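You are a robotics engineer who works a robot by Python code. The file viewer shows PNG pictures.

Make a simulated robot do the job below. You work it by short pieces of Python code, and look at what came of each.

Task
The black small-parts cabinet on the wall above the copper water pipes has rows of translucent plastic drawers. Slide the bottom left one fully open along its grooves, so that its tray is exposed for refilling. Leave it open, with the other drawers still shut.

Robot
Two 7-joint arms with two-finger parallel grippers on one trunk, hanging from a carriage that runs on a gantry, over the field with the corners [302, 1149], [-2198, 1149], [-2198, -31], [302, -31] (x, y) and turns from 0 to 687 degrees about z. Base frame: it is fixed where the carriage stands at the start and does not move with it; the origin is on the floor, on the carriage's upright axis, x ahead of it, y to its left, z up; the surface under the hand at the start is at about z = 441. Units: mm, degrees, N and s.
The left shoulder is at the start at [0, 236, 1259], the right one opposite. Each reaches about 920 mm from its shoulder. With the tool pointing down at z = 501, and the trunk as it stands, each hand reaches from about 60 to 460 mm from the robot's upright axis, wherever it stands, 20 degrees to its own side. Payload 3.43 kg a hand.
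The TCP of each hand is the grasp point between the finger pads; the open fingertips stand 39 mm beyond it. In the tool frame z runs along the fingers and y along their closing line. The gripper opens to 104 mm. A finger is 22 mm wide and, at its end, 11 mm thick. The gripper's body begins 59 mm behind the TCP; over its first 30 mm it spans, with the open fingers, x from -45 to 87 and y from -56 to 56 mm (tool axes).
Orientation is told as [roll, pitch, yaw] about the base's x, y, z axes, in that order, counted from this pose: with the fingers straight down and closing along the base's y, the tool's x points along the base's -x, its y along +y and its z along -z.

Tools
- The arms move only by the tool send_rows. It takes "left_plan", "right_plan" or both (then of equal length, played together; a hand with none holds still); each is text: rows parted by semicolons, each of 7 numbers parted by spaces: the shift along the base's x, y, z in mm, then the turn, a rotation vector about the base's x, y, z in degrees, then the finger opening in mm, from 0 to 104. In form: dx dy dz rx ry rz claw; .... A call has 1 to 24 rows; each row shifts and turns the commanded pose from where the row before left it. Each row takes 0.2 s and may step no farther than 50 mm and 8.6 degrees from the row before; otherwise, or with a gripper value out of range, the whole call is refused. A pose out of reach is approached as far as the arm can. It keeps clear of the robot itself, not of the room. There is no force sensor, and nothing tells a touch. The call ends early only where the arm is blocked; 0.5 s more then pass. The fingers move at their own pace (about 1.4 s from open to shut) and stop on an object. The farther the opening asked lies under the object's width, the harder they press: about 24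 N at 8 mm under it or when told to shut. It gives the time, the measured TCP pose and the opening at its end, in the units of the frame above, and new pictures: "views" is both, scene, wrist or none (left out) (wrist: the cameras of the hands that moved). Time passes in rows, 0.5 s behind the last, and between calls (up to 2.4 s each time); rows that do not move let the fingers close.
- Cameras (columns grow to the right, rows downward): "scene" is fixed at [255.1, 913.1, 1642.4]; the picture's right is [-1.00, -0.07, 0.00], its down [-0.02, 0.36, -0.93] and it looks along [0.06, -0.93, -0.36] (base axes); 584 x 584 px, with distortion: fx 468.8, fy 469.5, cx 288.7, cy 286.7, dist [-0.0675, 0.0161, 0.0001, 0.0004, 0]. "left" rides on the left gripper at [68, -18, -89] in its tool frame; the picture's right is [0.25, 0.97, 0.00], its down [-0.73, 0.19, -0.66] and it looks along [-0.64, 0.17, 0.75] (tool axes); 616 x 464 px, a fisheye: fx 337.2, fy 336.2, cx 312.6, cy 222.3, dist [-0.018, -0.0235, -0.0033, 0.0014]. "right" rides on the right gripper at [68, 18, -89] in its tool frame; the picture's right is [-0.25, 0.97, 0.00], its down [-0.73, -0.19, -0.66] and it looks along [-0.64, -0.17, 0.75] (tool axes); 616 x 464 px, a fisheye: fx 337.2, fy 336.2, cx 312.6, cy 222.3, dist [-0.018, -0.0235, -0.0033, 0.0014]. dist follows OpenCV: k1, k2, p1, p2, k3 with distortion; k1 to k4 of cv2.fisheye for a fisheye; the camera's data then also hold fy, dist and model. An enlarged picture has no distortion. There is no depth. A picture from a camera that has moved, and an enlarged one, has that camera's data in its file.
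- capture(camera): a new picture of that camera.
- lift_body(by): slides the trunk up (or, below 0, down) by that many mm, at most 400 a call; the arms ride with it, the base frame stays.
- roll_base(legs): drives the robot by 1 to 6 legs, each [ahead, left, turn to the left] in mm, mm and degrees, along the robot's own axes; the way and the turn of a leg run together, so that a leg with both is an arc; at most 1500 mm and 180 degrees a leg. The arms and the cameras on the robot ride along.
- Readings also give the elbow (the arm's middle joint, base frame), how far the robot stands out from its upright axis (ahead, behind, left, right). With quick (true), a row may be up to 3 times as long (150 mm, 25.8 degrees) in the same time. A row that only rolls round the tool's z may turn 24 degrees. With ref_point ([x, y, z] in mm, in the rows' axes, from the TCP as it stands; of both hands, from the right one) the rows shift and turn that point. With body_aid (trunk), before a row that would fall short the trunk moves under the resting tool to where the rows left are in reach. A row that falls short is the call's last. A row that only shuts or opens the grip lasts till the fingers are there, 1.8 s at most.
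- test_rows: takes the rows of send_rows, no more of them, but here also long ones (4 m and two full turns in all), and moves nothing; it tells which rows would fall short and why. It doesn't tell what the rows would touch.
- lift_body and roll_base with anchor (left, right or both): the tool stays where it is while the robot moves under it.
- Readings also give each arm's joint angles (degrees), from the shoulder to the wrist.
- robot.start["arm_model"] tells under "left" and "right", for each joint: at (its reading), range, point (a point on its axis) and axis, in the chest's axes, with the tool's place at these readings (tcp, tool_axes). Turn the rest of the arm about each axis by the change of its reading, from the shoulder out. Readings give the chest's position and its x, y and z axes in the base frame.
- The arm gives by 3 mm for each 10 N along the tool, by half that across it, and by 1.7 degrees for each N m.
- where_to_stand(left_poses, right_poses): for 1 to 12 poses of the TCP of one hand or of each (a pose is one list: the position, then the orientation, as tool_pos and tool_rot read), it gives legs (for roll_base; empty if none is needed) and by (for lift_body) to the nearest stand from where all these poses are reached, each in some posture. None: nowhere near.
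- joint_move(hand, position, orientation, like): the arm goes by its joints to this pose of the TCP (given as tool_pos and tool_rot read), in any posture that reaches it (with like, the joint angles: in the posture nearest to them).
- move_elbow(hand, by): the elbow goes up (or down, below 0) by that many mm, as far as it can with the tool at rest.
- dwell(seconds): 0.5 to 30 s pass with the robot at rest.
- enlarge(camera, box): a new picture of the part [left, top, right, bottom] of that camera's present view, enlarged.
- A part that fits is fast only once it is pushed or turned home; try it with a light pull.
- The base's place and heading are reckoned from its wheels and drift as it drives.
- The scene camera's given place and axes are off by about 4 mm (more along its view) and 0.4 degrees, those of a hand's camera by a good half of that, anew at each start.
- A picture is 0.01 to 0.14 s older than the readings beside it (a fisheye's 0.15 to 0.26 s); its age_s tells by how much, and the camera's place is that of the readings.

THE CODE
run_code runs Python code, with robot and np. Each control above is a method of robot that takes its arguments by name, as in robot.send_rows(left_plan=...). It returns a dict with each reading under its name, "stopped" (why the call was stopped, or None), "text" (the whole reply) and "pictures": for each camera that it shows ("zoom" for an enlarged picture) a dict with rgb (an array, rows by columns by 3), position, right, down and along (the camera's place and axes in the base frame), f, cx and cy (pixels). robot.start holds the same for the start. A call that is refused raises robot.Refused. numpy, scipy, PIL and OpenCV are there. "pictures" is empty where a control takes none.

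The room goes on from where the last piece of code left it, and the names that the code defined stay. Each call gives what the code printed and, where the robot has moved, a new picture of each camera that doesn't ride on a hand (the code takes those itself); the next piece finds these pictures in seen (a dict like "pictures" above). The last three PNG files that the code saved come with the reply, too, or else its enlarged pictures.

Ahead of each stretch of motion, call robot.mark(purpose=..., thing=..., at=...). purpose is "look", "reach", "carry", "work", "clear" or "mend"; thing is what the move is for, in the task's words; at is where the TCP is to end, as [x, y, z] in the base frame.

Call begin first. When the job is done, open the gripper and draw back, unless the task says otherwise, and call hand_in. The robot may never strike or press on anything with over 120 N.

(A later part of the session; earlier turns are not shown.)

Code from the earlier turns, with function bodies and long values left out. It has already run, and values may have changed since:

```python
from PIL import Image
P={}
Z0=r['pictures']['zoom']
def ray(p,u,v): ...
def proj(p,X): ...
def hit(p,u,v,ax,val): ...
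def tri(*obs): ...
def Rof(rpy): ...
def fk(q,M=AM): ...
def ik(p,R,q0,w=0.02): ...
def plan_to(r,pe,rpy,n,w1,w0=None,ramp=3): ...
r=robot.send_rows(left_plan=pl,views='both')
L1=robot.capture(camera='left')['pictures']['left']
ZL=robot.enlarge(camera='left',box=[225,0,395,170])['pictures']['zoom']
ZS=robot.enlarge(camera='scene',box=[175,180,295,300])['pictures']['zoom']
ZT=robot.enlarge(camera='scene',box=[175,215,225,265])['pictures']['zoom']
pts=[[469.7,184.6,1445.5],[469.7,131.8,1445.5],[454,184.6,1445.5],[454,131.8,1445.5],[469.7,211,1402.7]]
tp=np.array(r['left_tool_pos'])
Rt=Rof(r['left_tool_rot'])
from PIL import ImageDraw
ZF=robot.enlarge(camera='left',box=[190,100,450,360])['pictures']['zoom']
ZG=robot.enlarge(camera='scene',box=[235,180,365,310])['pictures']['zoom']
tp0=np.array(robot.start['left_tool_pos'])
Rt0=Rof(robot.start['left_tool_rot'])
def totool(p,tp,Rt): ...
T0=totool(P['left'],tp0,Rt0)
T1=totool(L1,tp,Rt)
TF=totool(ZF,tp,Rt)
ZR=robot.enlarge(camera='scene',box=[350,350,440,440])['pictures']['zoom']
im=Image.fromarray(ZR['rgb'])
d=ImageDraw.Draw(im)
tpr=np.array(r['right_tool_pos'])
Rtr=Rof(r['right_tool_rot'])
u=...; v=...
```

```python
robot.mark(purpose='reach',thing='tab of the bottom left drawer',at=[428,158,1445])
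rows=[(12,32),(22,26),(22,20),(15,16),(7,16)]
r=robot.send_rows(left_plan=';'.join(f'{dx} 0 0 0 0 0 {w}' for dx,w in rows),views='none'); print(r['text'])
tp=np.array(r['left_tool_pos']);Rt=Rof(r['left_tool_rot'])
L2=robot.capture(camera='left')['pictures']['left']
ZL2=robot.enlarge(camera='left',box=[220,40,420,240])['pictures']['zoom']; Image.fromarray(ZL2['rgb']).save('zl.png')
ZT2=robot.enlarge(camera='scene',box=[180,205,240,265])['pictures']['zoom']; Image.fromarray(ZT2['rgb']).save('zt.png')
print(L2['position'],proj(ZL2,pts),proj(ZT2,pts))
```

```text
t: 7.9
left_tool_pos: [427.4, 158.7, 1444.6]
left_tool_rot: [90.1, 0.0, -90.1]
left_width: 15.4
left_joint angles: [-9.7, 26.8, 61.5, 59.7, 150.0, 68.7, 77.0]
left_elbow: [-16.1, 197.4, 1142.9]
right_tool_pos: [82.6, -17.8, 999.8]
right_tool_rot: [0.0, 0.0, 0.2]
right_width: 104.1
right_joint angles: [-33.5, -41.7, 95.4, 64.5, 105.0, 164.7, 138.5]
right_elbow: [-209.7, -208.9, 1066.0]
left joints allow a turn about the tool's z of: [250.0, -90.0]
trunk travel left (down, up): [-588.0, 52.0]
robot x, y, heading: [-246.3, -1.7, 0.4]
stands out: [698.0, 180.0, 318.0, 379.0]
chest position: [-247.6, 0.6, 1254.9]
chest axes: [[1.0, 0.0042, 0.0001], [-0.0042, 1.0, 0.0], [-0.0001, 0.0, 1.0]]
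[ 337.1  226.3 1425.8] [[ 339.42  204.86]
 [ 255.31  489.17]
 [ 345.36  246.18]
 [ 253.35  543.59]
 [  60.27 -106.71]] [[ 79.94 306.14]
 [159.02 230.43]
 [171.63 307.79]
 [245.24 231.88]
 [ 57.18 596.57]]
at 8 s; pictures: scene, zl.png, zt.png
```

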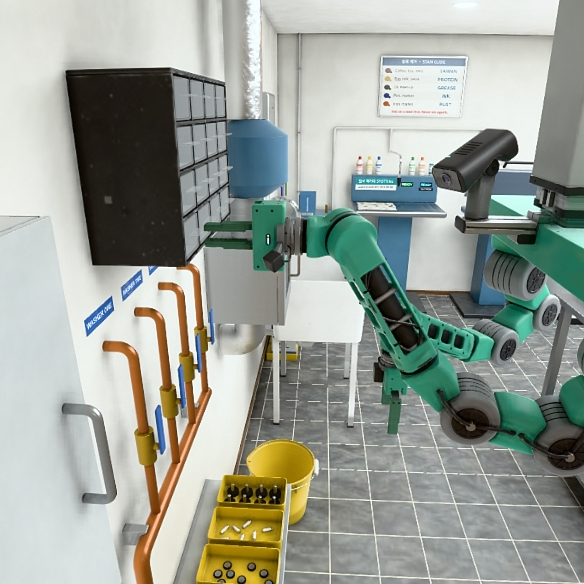

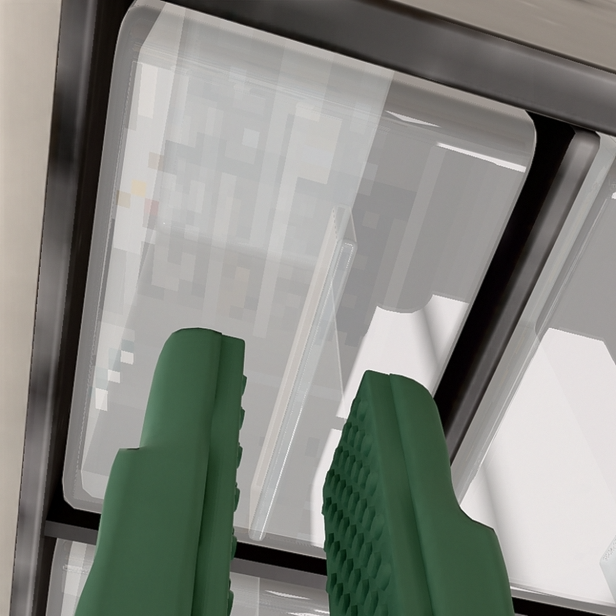

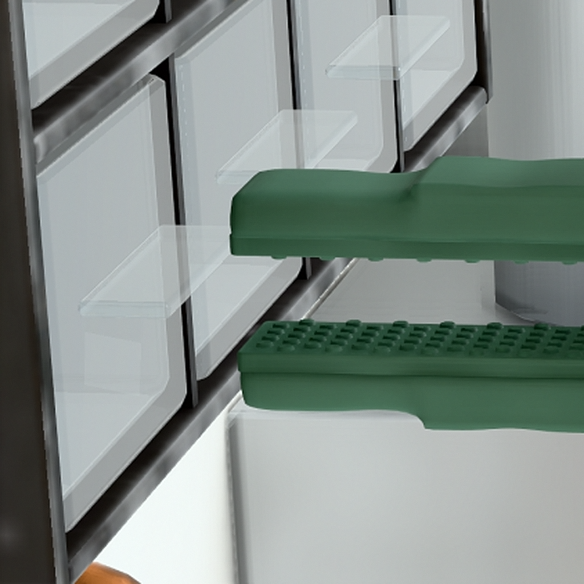

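```python
print('tab',tri((ZL2,341,206),(ZT2,80,307)),tri((ZL2,349,241),(ZT2,168,309)),tri((ZL2,255,540),(ZT2,243,231)))
print('tips',tri((ZL2,245,340),(ZT2,238,350)),tri((ZL2,366,371),(ZT2,231,254)))
print('scene only',hit(ZT2,238,350,1,169.5),hit(ZT2,231,254,1,169.5),hit(ZT2,262,321,1,148))
print('drawer face',hit(ZT2,80,302,1,184.3),hit(ZT2,80,313,1,184.3))
```

```text
tab (array([ 469.68,  184.6 , 1445.53]), [0.2, 0.2]) (array([ 454.42,  185.32, 1445.62]), [0.2, 0.2]) (array([ 454.35,  132.33, 1445.68]), [0.1, 0.1])
tips (array([ 446.41,  171.93, 1434.89]), [0.1, 0.1]) (array([ 446.51,  171.63, 1451.83]), [0.3, 0.3])
scene only [ 447.08  169.5  1434.08] [ 447.18  169.5  1451.03] [ 447.97  148.   1433.44]
drawer face [ 469.78  184.3  1446.09] [ 469.93  184.3  1444.18]
at 8 s; pictures: none, as the robot has not moved
```

```python
robot.mark(purpose='reach',thing='tab of the bottom left drawer',at=[450,158.5,1446.6])
r=robot.send_rows(left_plan='7 0 1.5 0 0 0 11;9 0 0.5 0 0 0 11;5 0 0 0 0 0 11;1.5 0 0 0 0 0 11;0 0 0 0 0 0 0',views='none'); print(r['text'])
ZL3=robot.enlarge(camera='left',box=[220,40,420,240])['pictures']['zoom']; Image.fromarray(ZL3['rgb']).save('zl.png')
ZT3=robot.enlarge(camera='scene',box=[180,205,240,265])['pictures']['zoom']; Image.fromarray(ZT3['rgb']).save('zt.png')
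```

```text
t: 10.1
left_tool_pos: [450.2, 161.4, 1444.9]
left_tool_rot: [89.9, -0.1, -89.9]
left_width: 2.8
left_joint angles: [-9.1, 31.9, 58.4, 55.4, 151.3, 65.9, 78.0]
left_elbow: [-4.4, 198.9, 1155.9]
right_tool_pos: [82.3, -17.7, 999.7]
right_tool_rot: [0.0, 0.0, 0.2]
right_width: 104.1
right_joint angles: [-33.5, -41.7, 95.4, 64.5, 105.0, 164.7, 138.5]
right_elbow: [-209.7, -208.9, 1066.0]
left joints allow a turn about the tool's z of: [250.0, -90.0]
trunk travel left (down, up): [-588.0, 52.0]
robot x, y, heading: [-246.3, -1.6, 0.4]
stands out: [720.0, 180.0, 317.0, 379.0]
chest position: [-247.7, 0.7, 1254.9]
chest axes: [[1.0, 0.0043, -0.0002], [-0.0043, 1.0, 0.0], [0.0002, 0.0, 1.0]]
at 10 s; pictures: scene, zl.png, zt.png
```

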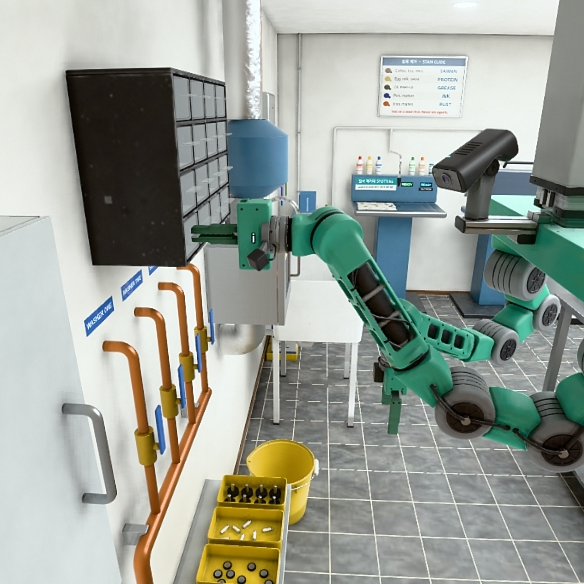

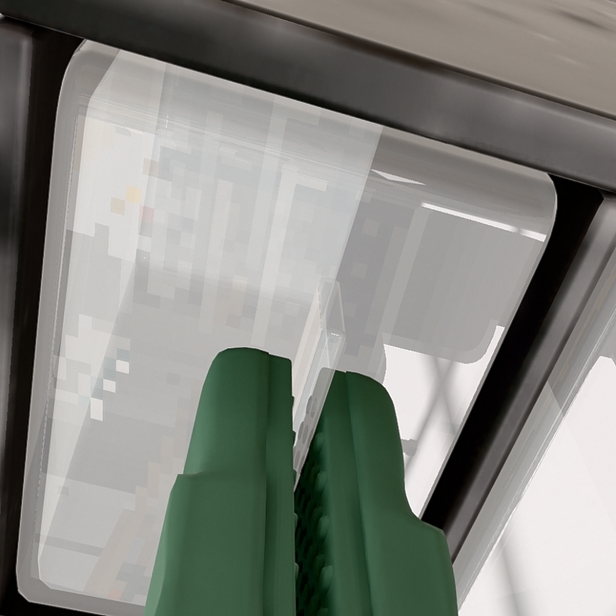

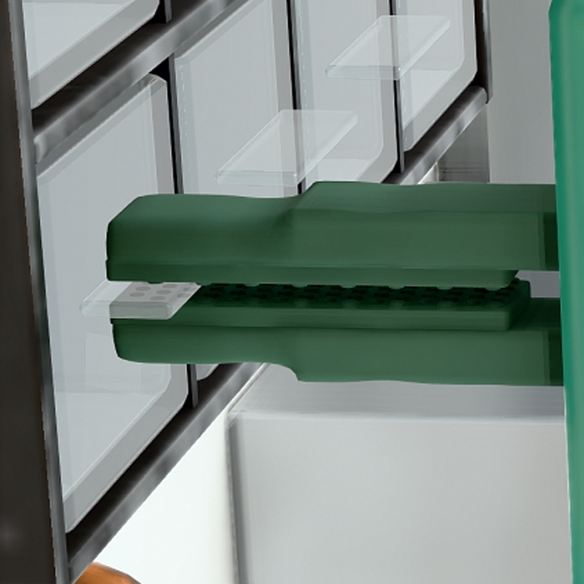

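```python
robot.mark(purpose='work',thing='bottom left drawer',at=[355,159,1446])
r=robot.send_rows(left_plan=';'.join(f'{-d} 0 0 0 0 0 0' for d in (4,9,14,15,15,15,13,7,3)),views='none'); print(r['text'])
L4=robot.capture(camera='left')['pictures']['left']; Image.fromarray(L4['rgb']).resize((1232,928),Image.LANCZOS).save('b.png')
ZT4=robot.enlarge(camera='scene',box=[170,180,290,300])['pictures']['zoom']; Image.fromarray(ZT4['rgb']).save('zt.png')
ZL4=robot.enlarge(camera='left',box=[220,0,420,200])['pictures']['zoom']; Image.fromarray(ZL4['rgb']).save('zl.png')
```

```text
t: 12.2
left_tool_pos: [353.9, 159.7, 1445.4]
left_tool_rot: [89.8, 0.0, -89.8]
left_width: 2.8
left_joint angles: [-11.3, 15.1, 68.5, 72.1, 145.4, 78.4, 72.8]
left_elbow: [-43.4, 196.0, 1116.2]
right_tool_pos: [82.4, -17.3, 999.5]
right_tool_rot: [0.0, 0.0, 0.2]
right_width: 104.1
right_joint angles: [-33.5, -41.5, 95.3, 64.4, 105.0, 164.7, 138.5]
right_elbow: [-209.7, -208.9, 1066.0]
left joints allow a turn about the tool's z of: [250.0, -100.0]
trunk travel left (down, up): [-588.0, 52.0]
robot x, y, heading: [-246.3, -1.6, 0.4]
stands out: [623.0, 180.0, 319.0, 379.0]
chest position: [-247.9, 0.8, 1254.9]
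chest axes: [[1.0, 0.0042, -0.0005], [-0.0042, 1.0, 0.0002], [0.0005, -0.0002, 1.0]]
at 12 s; pictures: scene, b.png, zt.png, zl.png
```

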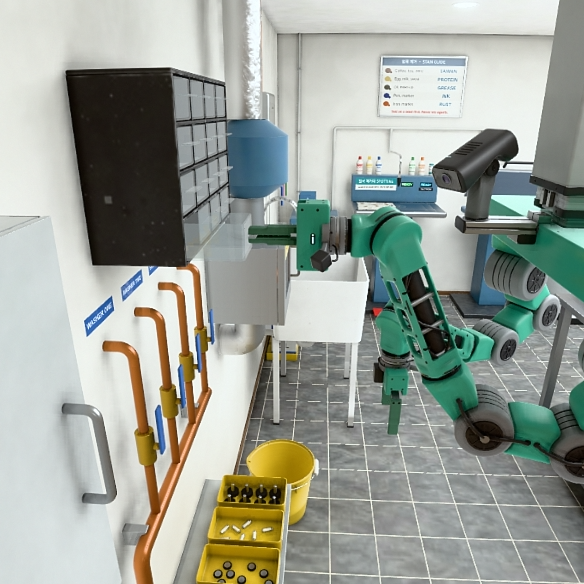

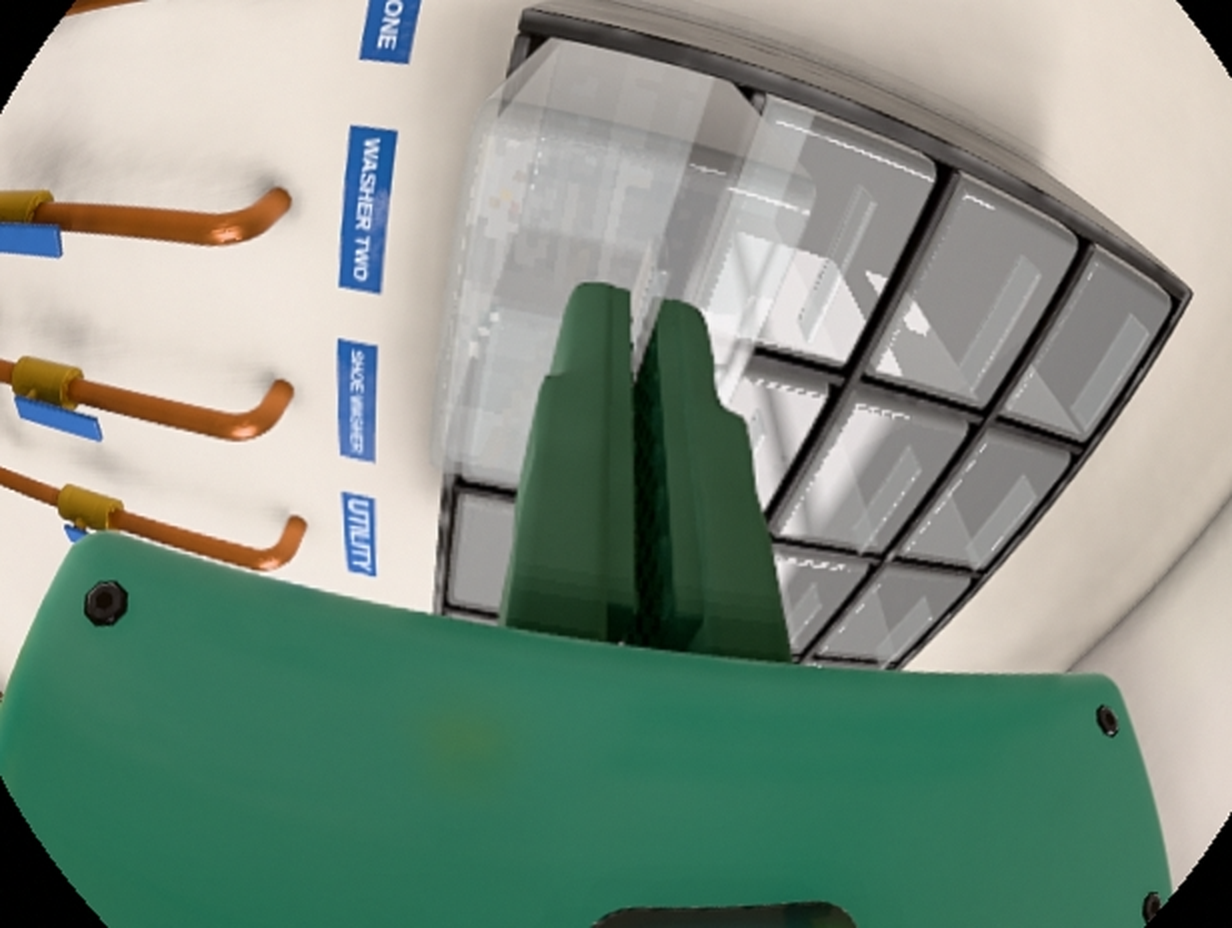

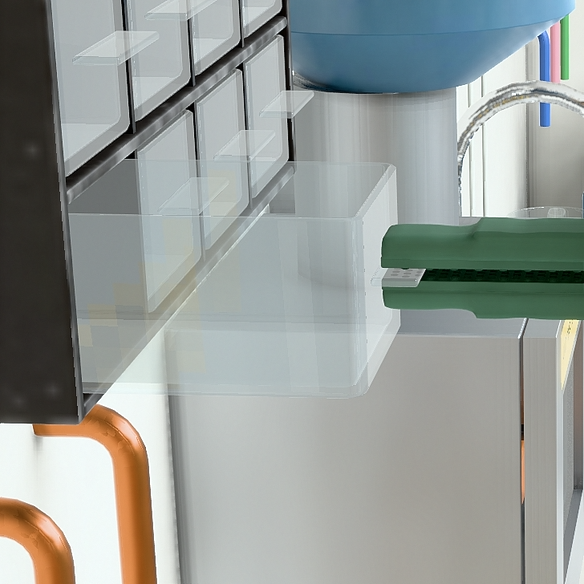

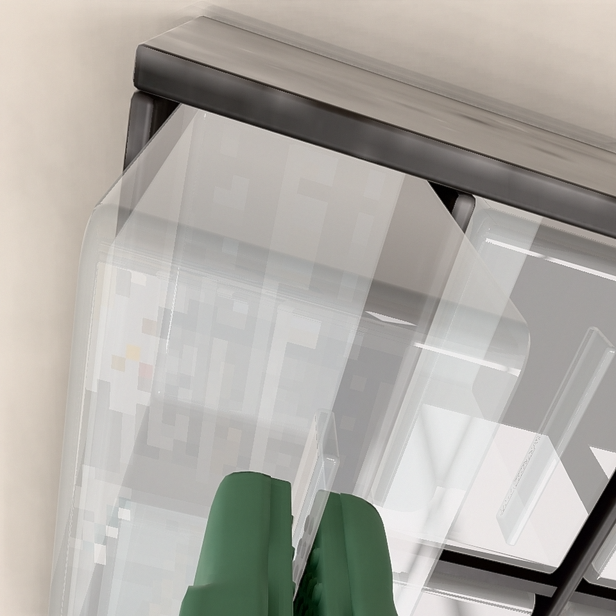

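```python
print('rear corner',hit(ZL,352,373,1,117),hit(ZL,205,328,1,117))
print('front now',hit(ZT4,372,282,1,184.5), 'top edge',hit(ZT4,70,213,1,202),hit(ZT4,355,218,1,202),'bottom',hit(ZT4,85,391,1,202),hit(ZT4,355,397,1,202))
def tabcrop(name):
    z=robot.enlarge(camera='left',box=[295,110,365,180])['pictures']['zoom']; Image.fromarray(z['rgb']).save(name); return z
C4=tabcrop('c4.png')
```

```text
rear corner [ 610.97  117.   1471.77] [ 616.9   117.   1416.52]
front now [ 373.92  184.5  1444.93] top edge [ 469.55  202.   1471.02] [ 375.91  202.   1470.88] bottom [ 469.41  202.   1410.23] [ 378.07  202.   1410.13]
at 12 s; pictures: c4.png
```

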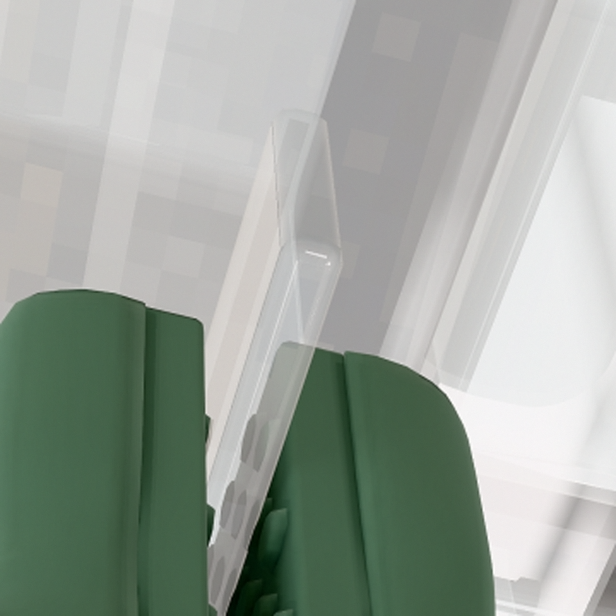

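```python
robot.mark(purpose='work',thing='bottom left drawer',at=[331,159,1446])
r=robot.send_rows(left_plan=';'.join(f'{-d} 0 0 0 0 0 0' for d in (3,5,5,5,4,2)),views='none'); print(r['text'])
ZT5=robot.enlarge(camera='scene',box=[170,180,290,300])['pictures']['zoom']; Image.fromarray(ZT5['rgb']).save('zt.png')
C5=tabcrop('c5.png')
```

```text
t: 13.7
left_tool_pos: [331.5, 160.4, 1444.2]
left_tool_rot: [89.9, 0.0, -89.7]
left_width: 2.8
left_joint angles: [-12.1, 11.4, 70.5, 76.2, 143.8, 81.2, 71.6]
left_elbow: [-56.2, 195.7, 1108.2]
right_tool_pos: [81.5, -17.0, 998.8]
right_tool_rot: [0.0, 0.0, 0.2]
right_width: 104.1
right_joint angles: [-33.5, -41.5, 95.3, 64.4, 105.0, 164.7, 138.5]
right_elbow: [-209.7, -208.9, 1066.0]
left joints allow a turn about the tool's z of: [250.0, -100.0]
trunk travel left (down, up): [-588.0, 52.0]
robot x, y, heading: [-246.3, -1.7, 0.4]
stands out: [600.0, 180.0, 320.0, 379.0]
chest position: [-247.9, 0.8, 1254.9]
chest axes: [[1.0, 0.0042, -0.0004], [-0.0042, 1.0, 0.0002], [0.0004, -0.0002, 1.0]]
at 14 s; pictures: scene, zt.png, c5.png
```

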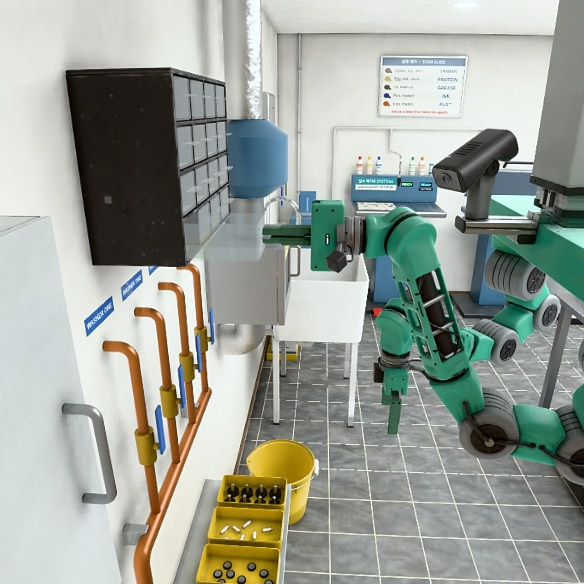

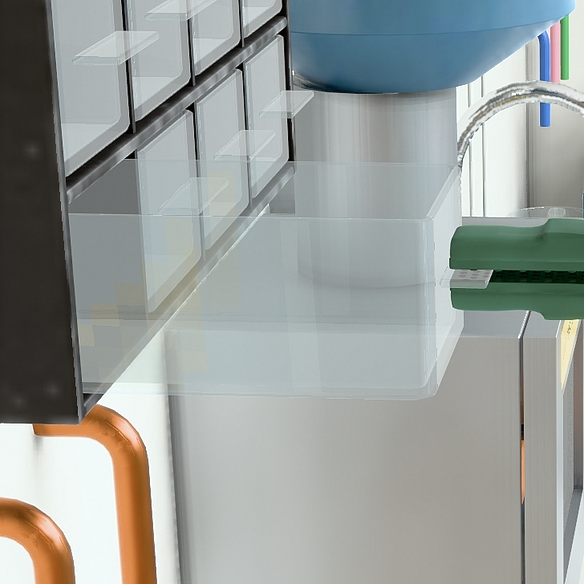

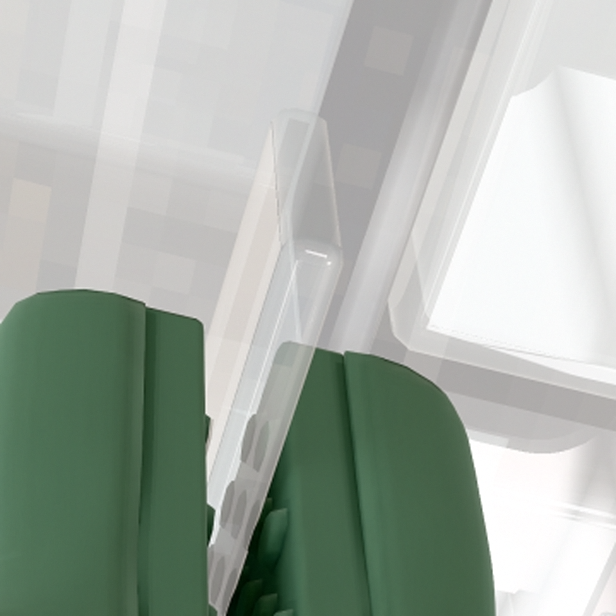

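```python
print('front',hit(ZT5,441,283,1,184.5),'top',hit(ZT5,426,219,1,202),'bottom',hit(ZT5,425,400,1,202))
robot.mark(purpose='work',thing='bottom left drawer',at=[319,159,1446])
r=robot.send_rows(left_plan=';'.join(f'{-d} 0 0 0 0 0 0' for d in (3,4,3,2)),views='none'); print(r['text'])
ZT6=robot.enlarge(camera='scene',box=[170,180,290,300])['pictures']['zoom']; Image.fromarray(ZT6['rgb']).save('zt.png')
C6=tabcrop('c6.png')
```

```text
front [ 350.71  184.5  1445.02] top [ 352.82  202.   1470.93] bottom [ 354.63  202.   1409.61]
t: 14.6
left_tool_pos: [324.7, 159.5, 1445.1]
left_tool_rot: [89.8, 0.0, -89.8]
left_width: 2.8
left_joint angles: [-12.2, 10.4, 70.9, 77.3, 143.3, 82.0, 71.2]
left_elbow: [-58.2, 195.1, 1108.0]
right_tool_pos: [82.4, -17.5, 999.2]
right_tool_rot: [0.0, -0.1, 0.2]
right_width: 104.1
right_joint angles: [-33.5, -41.5, 95.3, 64.4, 105.0, 164.7, 138.5]
right_elbow: [-209.2, -212.5, 1070.8]
left joints allow a turn about the tool's z of: [240.0, -100.0]
trunk travel left (down, up): [-588.0, 52.0]
robot x, y, heading: [-246.1, -1.7, 0.4]
stands out: [595.0, 179.0, 320.0, 379.0]
chest position: [-247.2, 0.6, 1255.7]
chest axes: [[1.0, 0.0039, 0.001], [-0.0039, 1.0, 0.0002], [-0.001, -0.0002, 1.0]]
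at 15 s; pictures: scene, zt.png, c6.png
```

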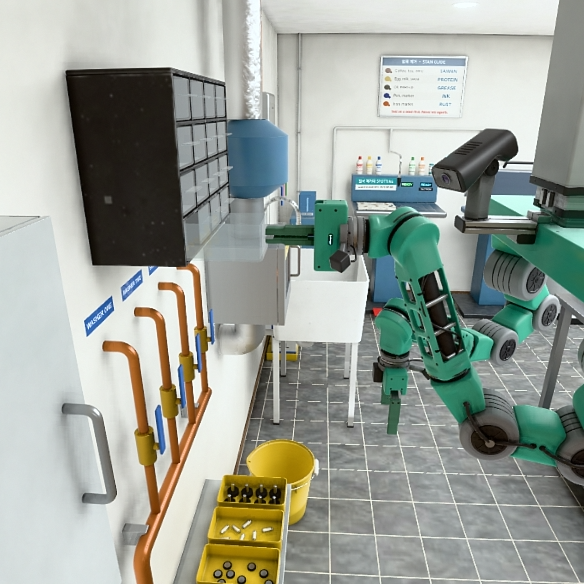

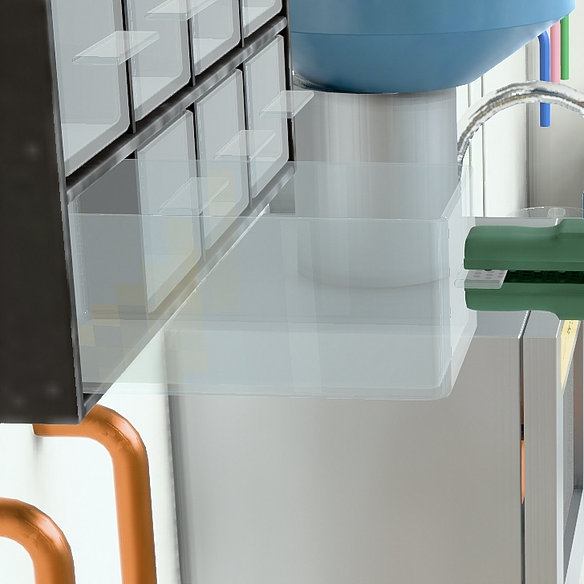

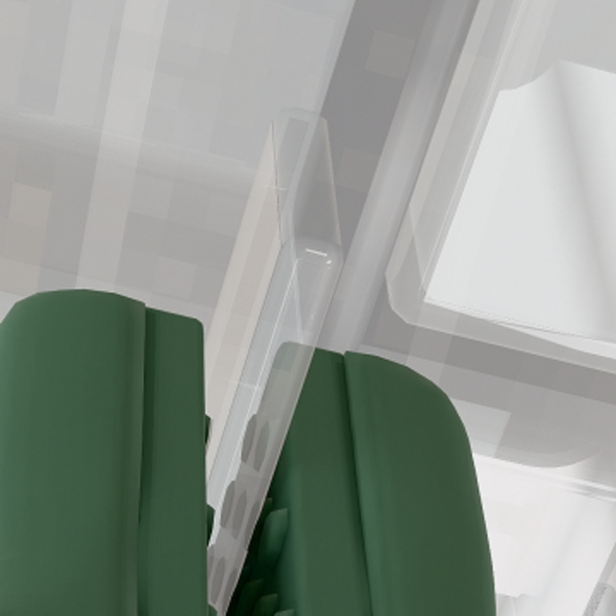

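```python
print('front at stop',hit(ZT6,456,284,1,184.5))
pl='0 0 0 0 0 0 14;'+';'.join(f'{-d} 0 0 0 0 0 {w}' for d,w in ((6,17),(14,28),(20,45),(22,62),(22,80),(16,95),(10,104)))
t=robot.test_rows(left_plan=pl)['text']; print(t)
if 'every row is in reach' in t:
    robot.mark(purpose='clear',thing='bottom left drawer',at=[209,159,1446])
    r=robot.send_rows(left_plan=pl,views='none'); print(r['text'])
    ZT7=robot.enlarge(camera='scene',box=[170,180,290,300])['pictures']['zoom']; Image.fromarray(ZT7['rgb']).save('zt.png')
    Z7=robot.enlarge(camera='scene',box=[60,50,320,310])['pictures']['zoom']; Image.fromarray(Z7['rgb']).save('z7.png')
    L7=robot.capture(camera='left')['pictures']['left']; Image.fromarray(L7['rgb']).resize((1232,928),Image.LANCZOS).save('b.png')
```

```text
front at stop [ 345.68  184.5  1444.76]
every row is in reach
t: 18.0
left_tool_pos: [207.8, 156.6, 1445.6]
left_tool_rot: [90.0, -0.1, -89.8]
left_width: 104.0
left_joint angles: [-18.0, -7.1, 79.9, 96.0, 133.1, 95.2, 64.8]
left_elbow: [-110.0, 190.7, 1085.0]
right_tool_pos: [81.9, -16.8, 998.9]
right_tool_rot: [0.0, 0.0, 0.2]
right_width: 104.1
right_joint angles: [-33.5, -41.3, 94.7, 64.8, 105.2, 164.5, 138.7]
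right_elbow: [-212.0, -209.7, 1070.0]
left joints allow a turn about the tool's z of: [240.0, -110.0]
trunk travel left (down, up): [-588.0, 52.0]
robot x, y, heading: [-246.3, -1.7, 0.4]
stands out: [497.0, 179.0, 325.0, 379.0]
chest position: [-247.7, -1.8, 1255.6]
chest axes: [[1.0, 0.0042, 0.0], [-0.0042, 1.0, 0.0], [0.0, 0.0, 1.0]]
at 18 s; pictures: scene, zt.png, z7.png, b.png
```

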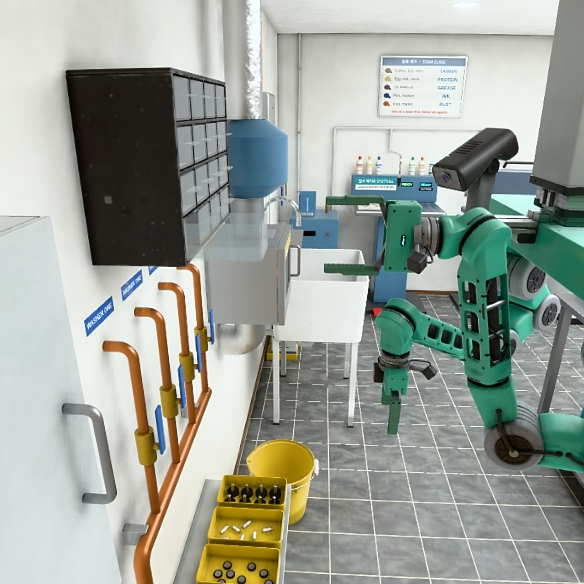

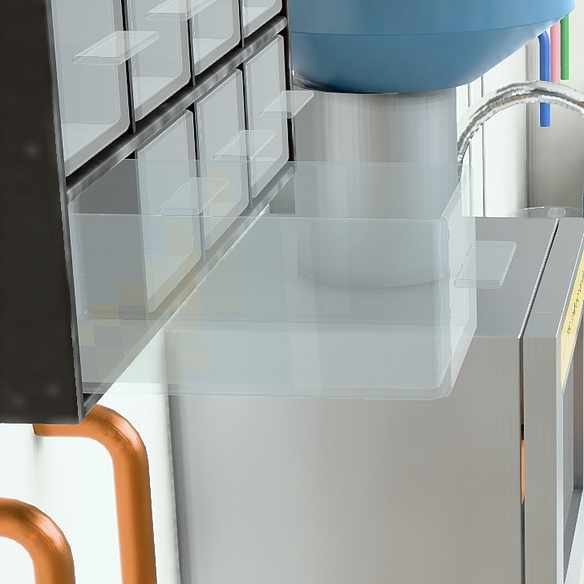

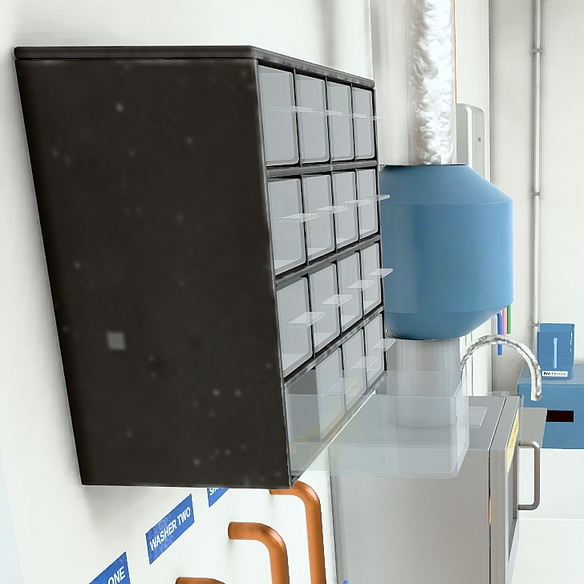

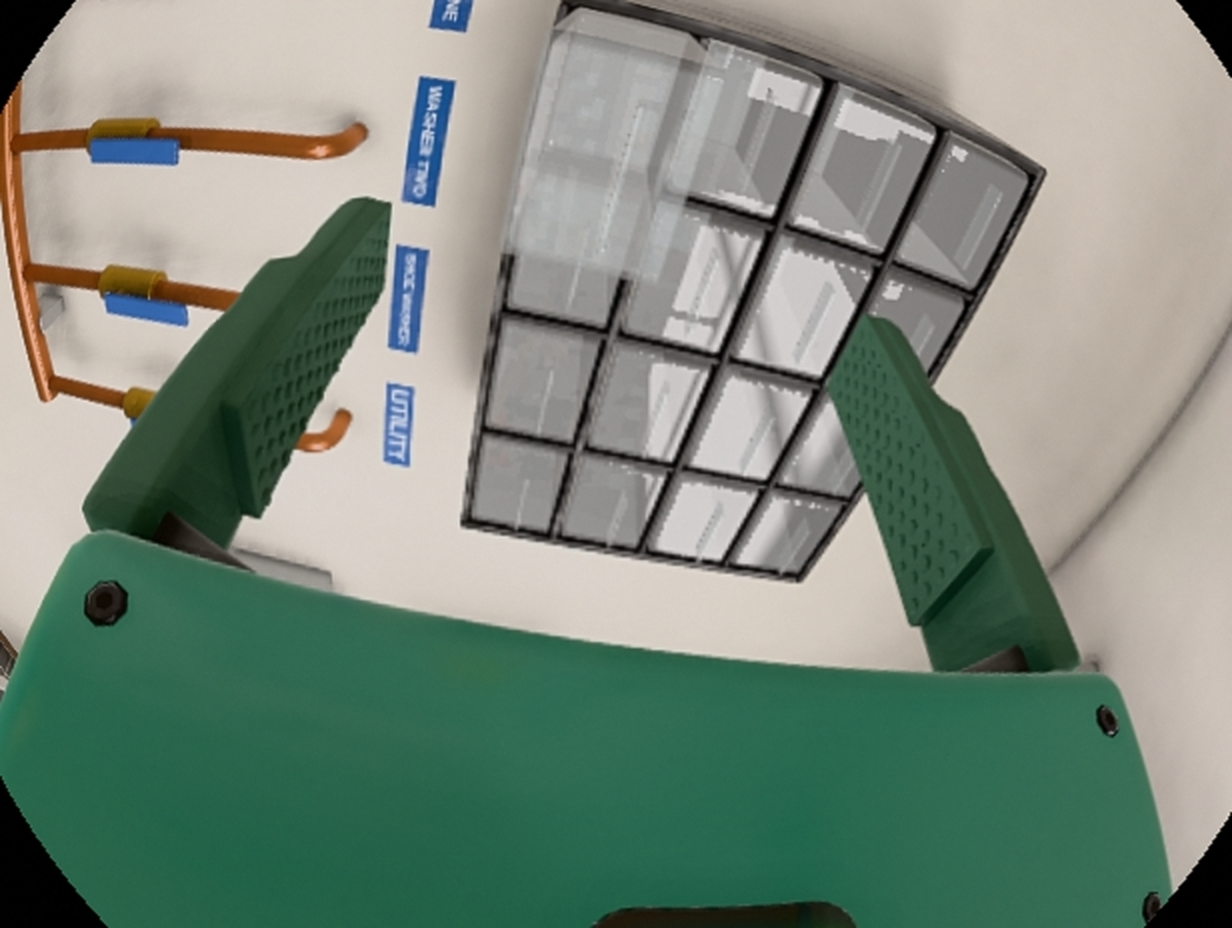

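Request:
hand_in()

```text
Handed in.
```

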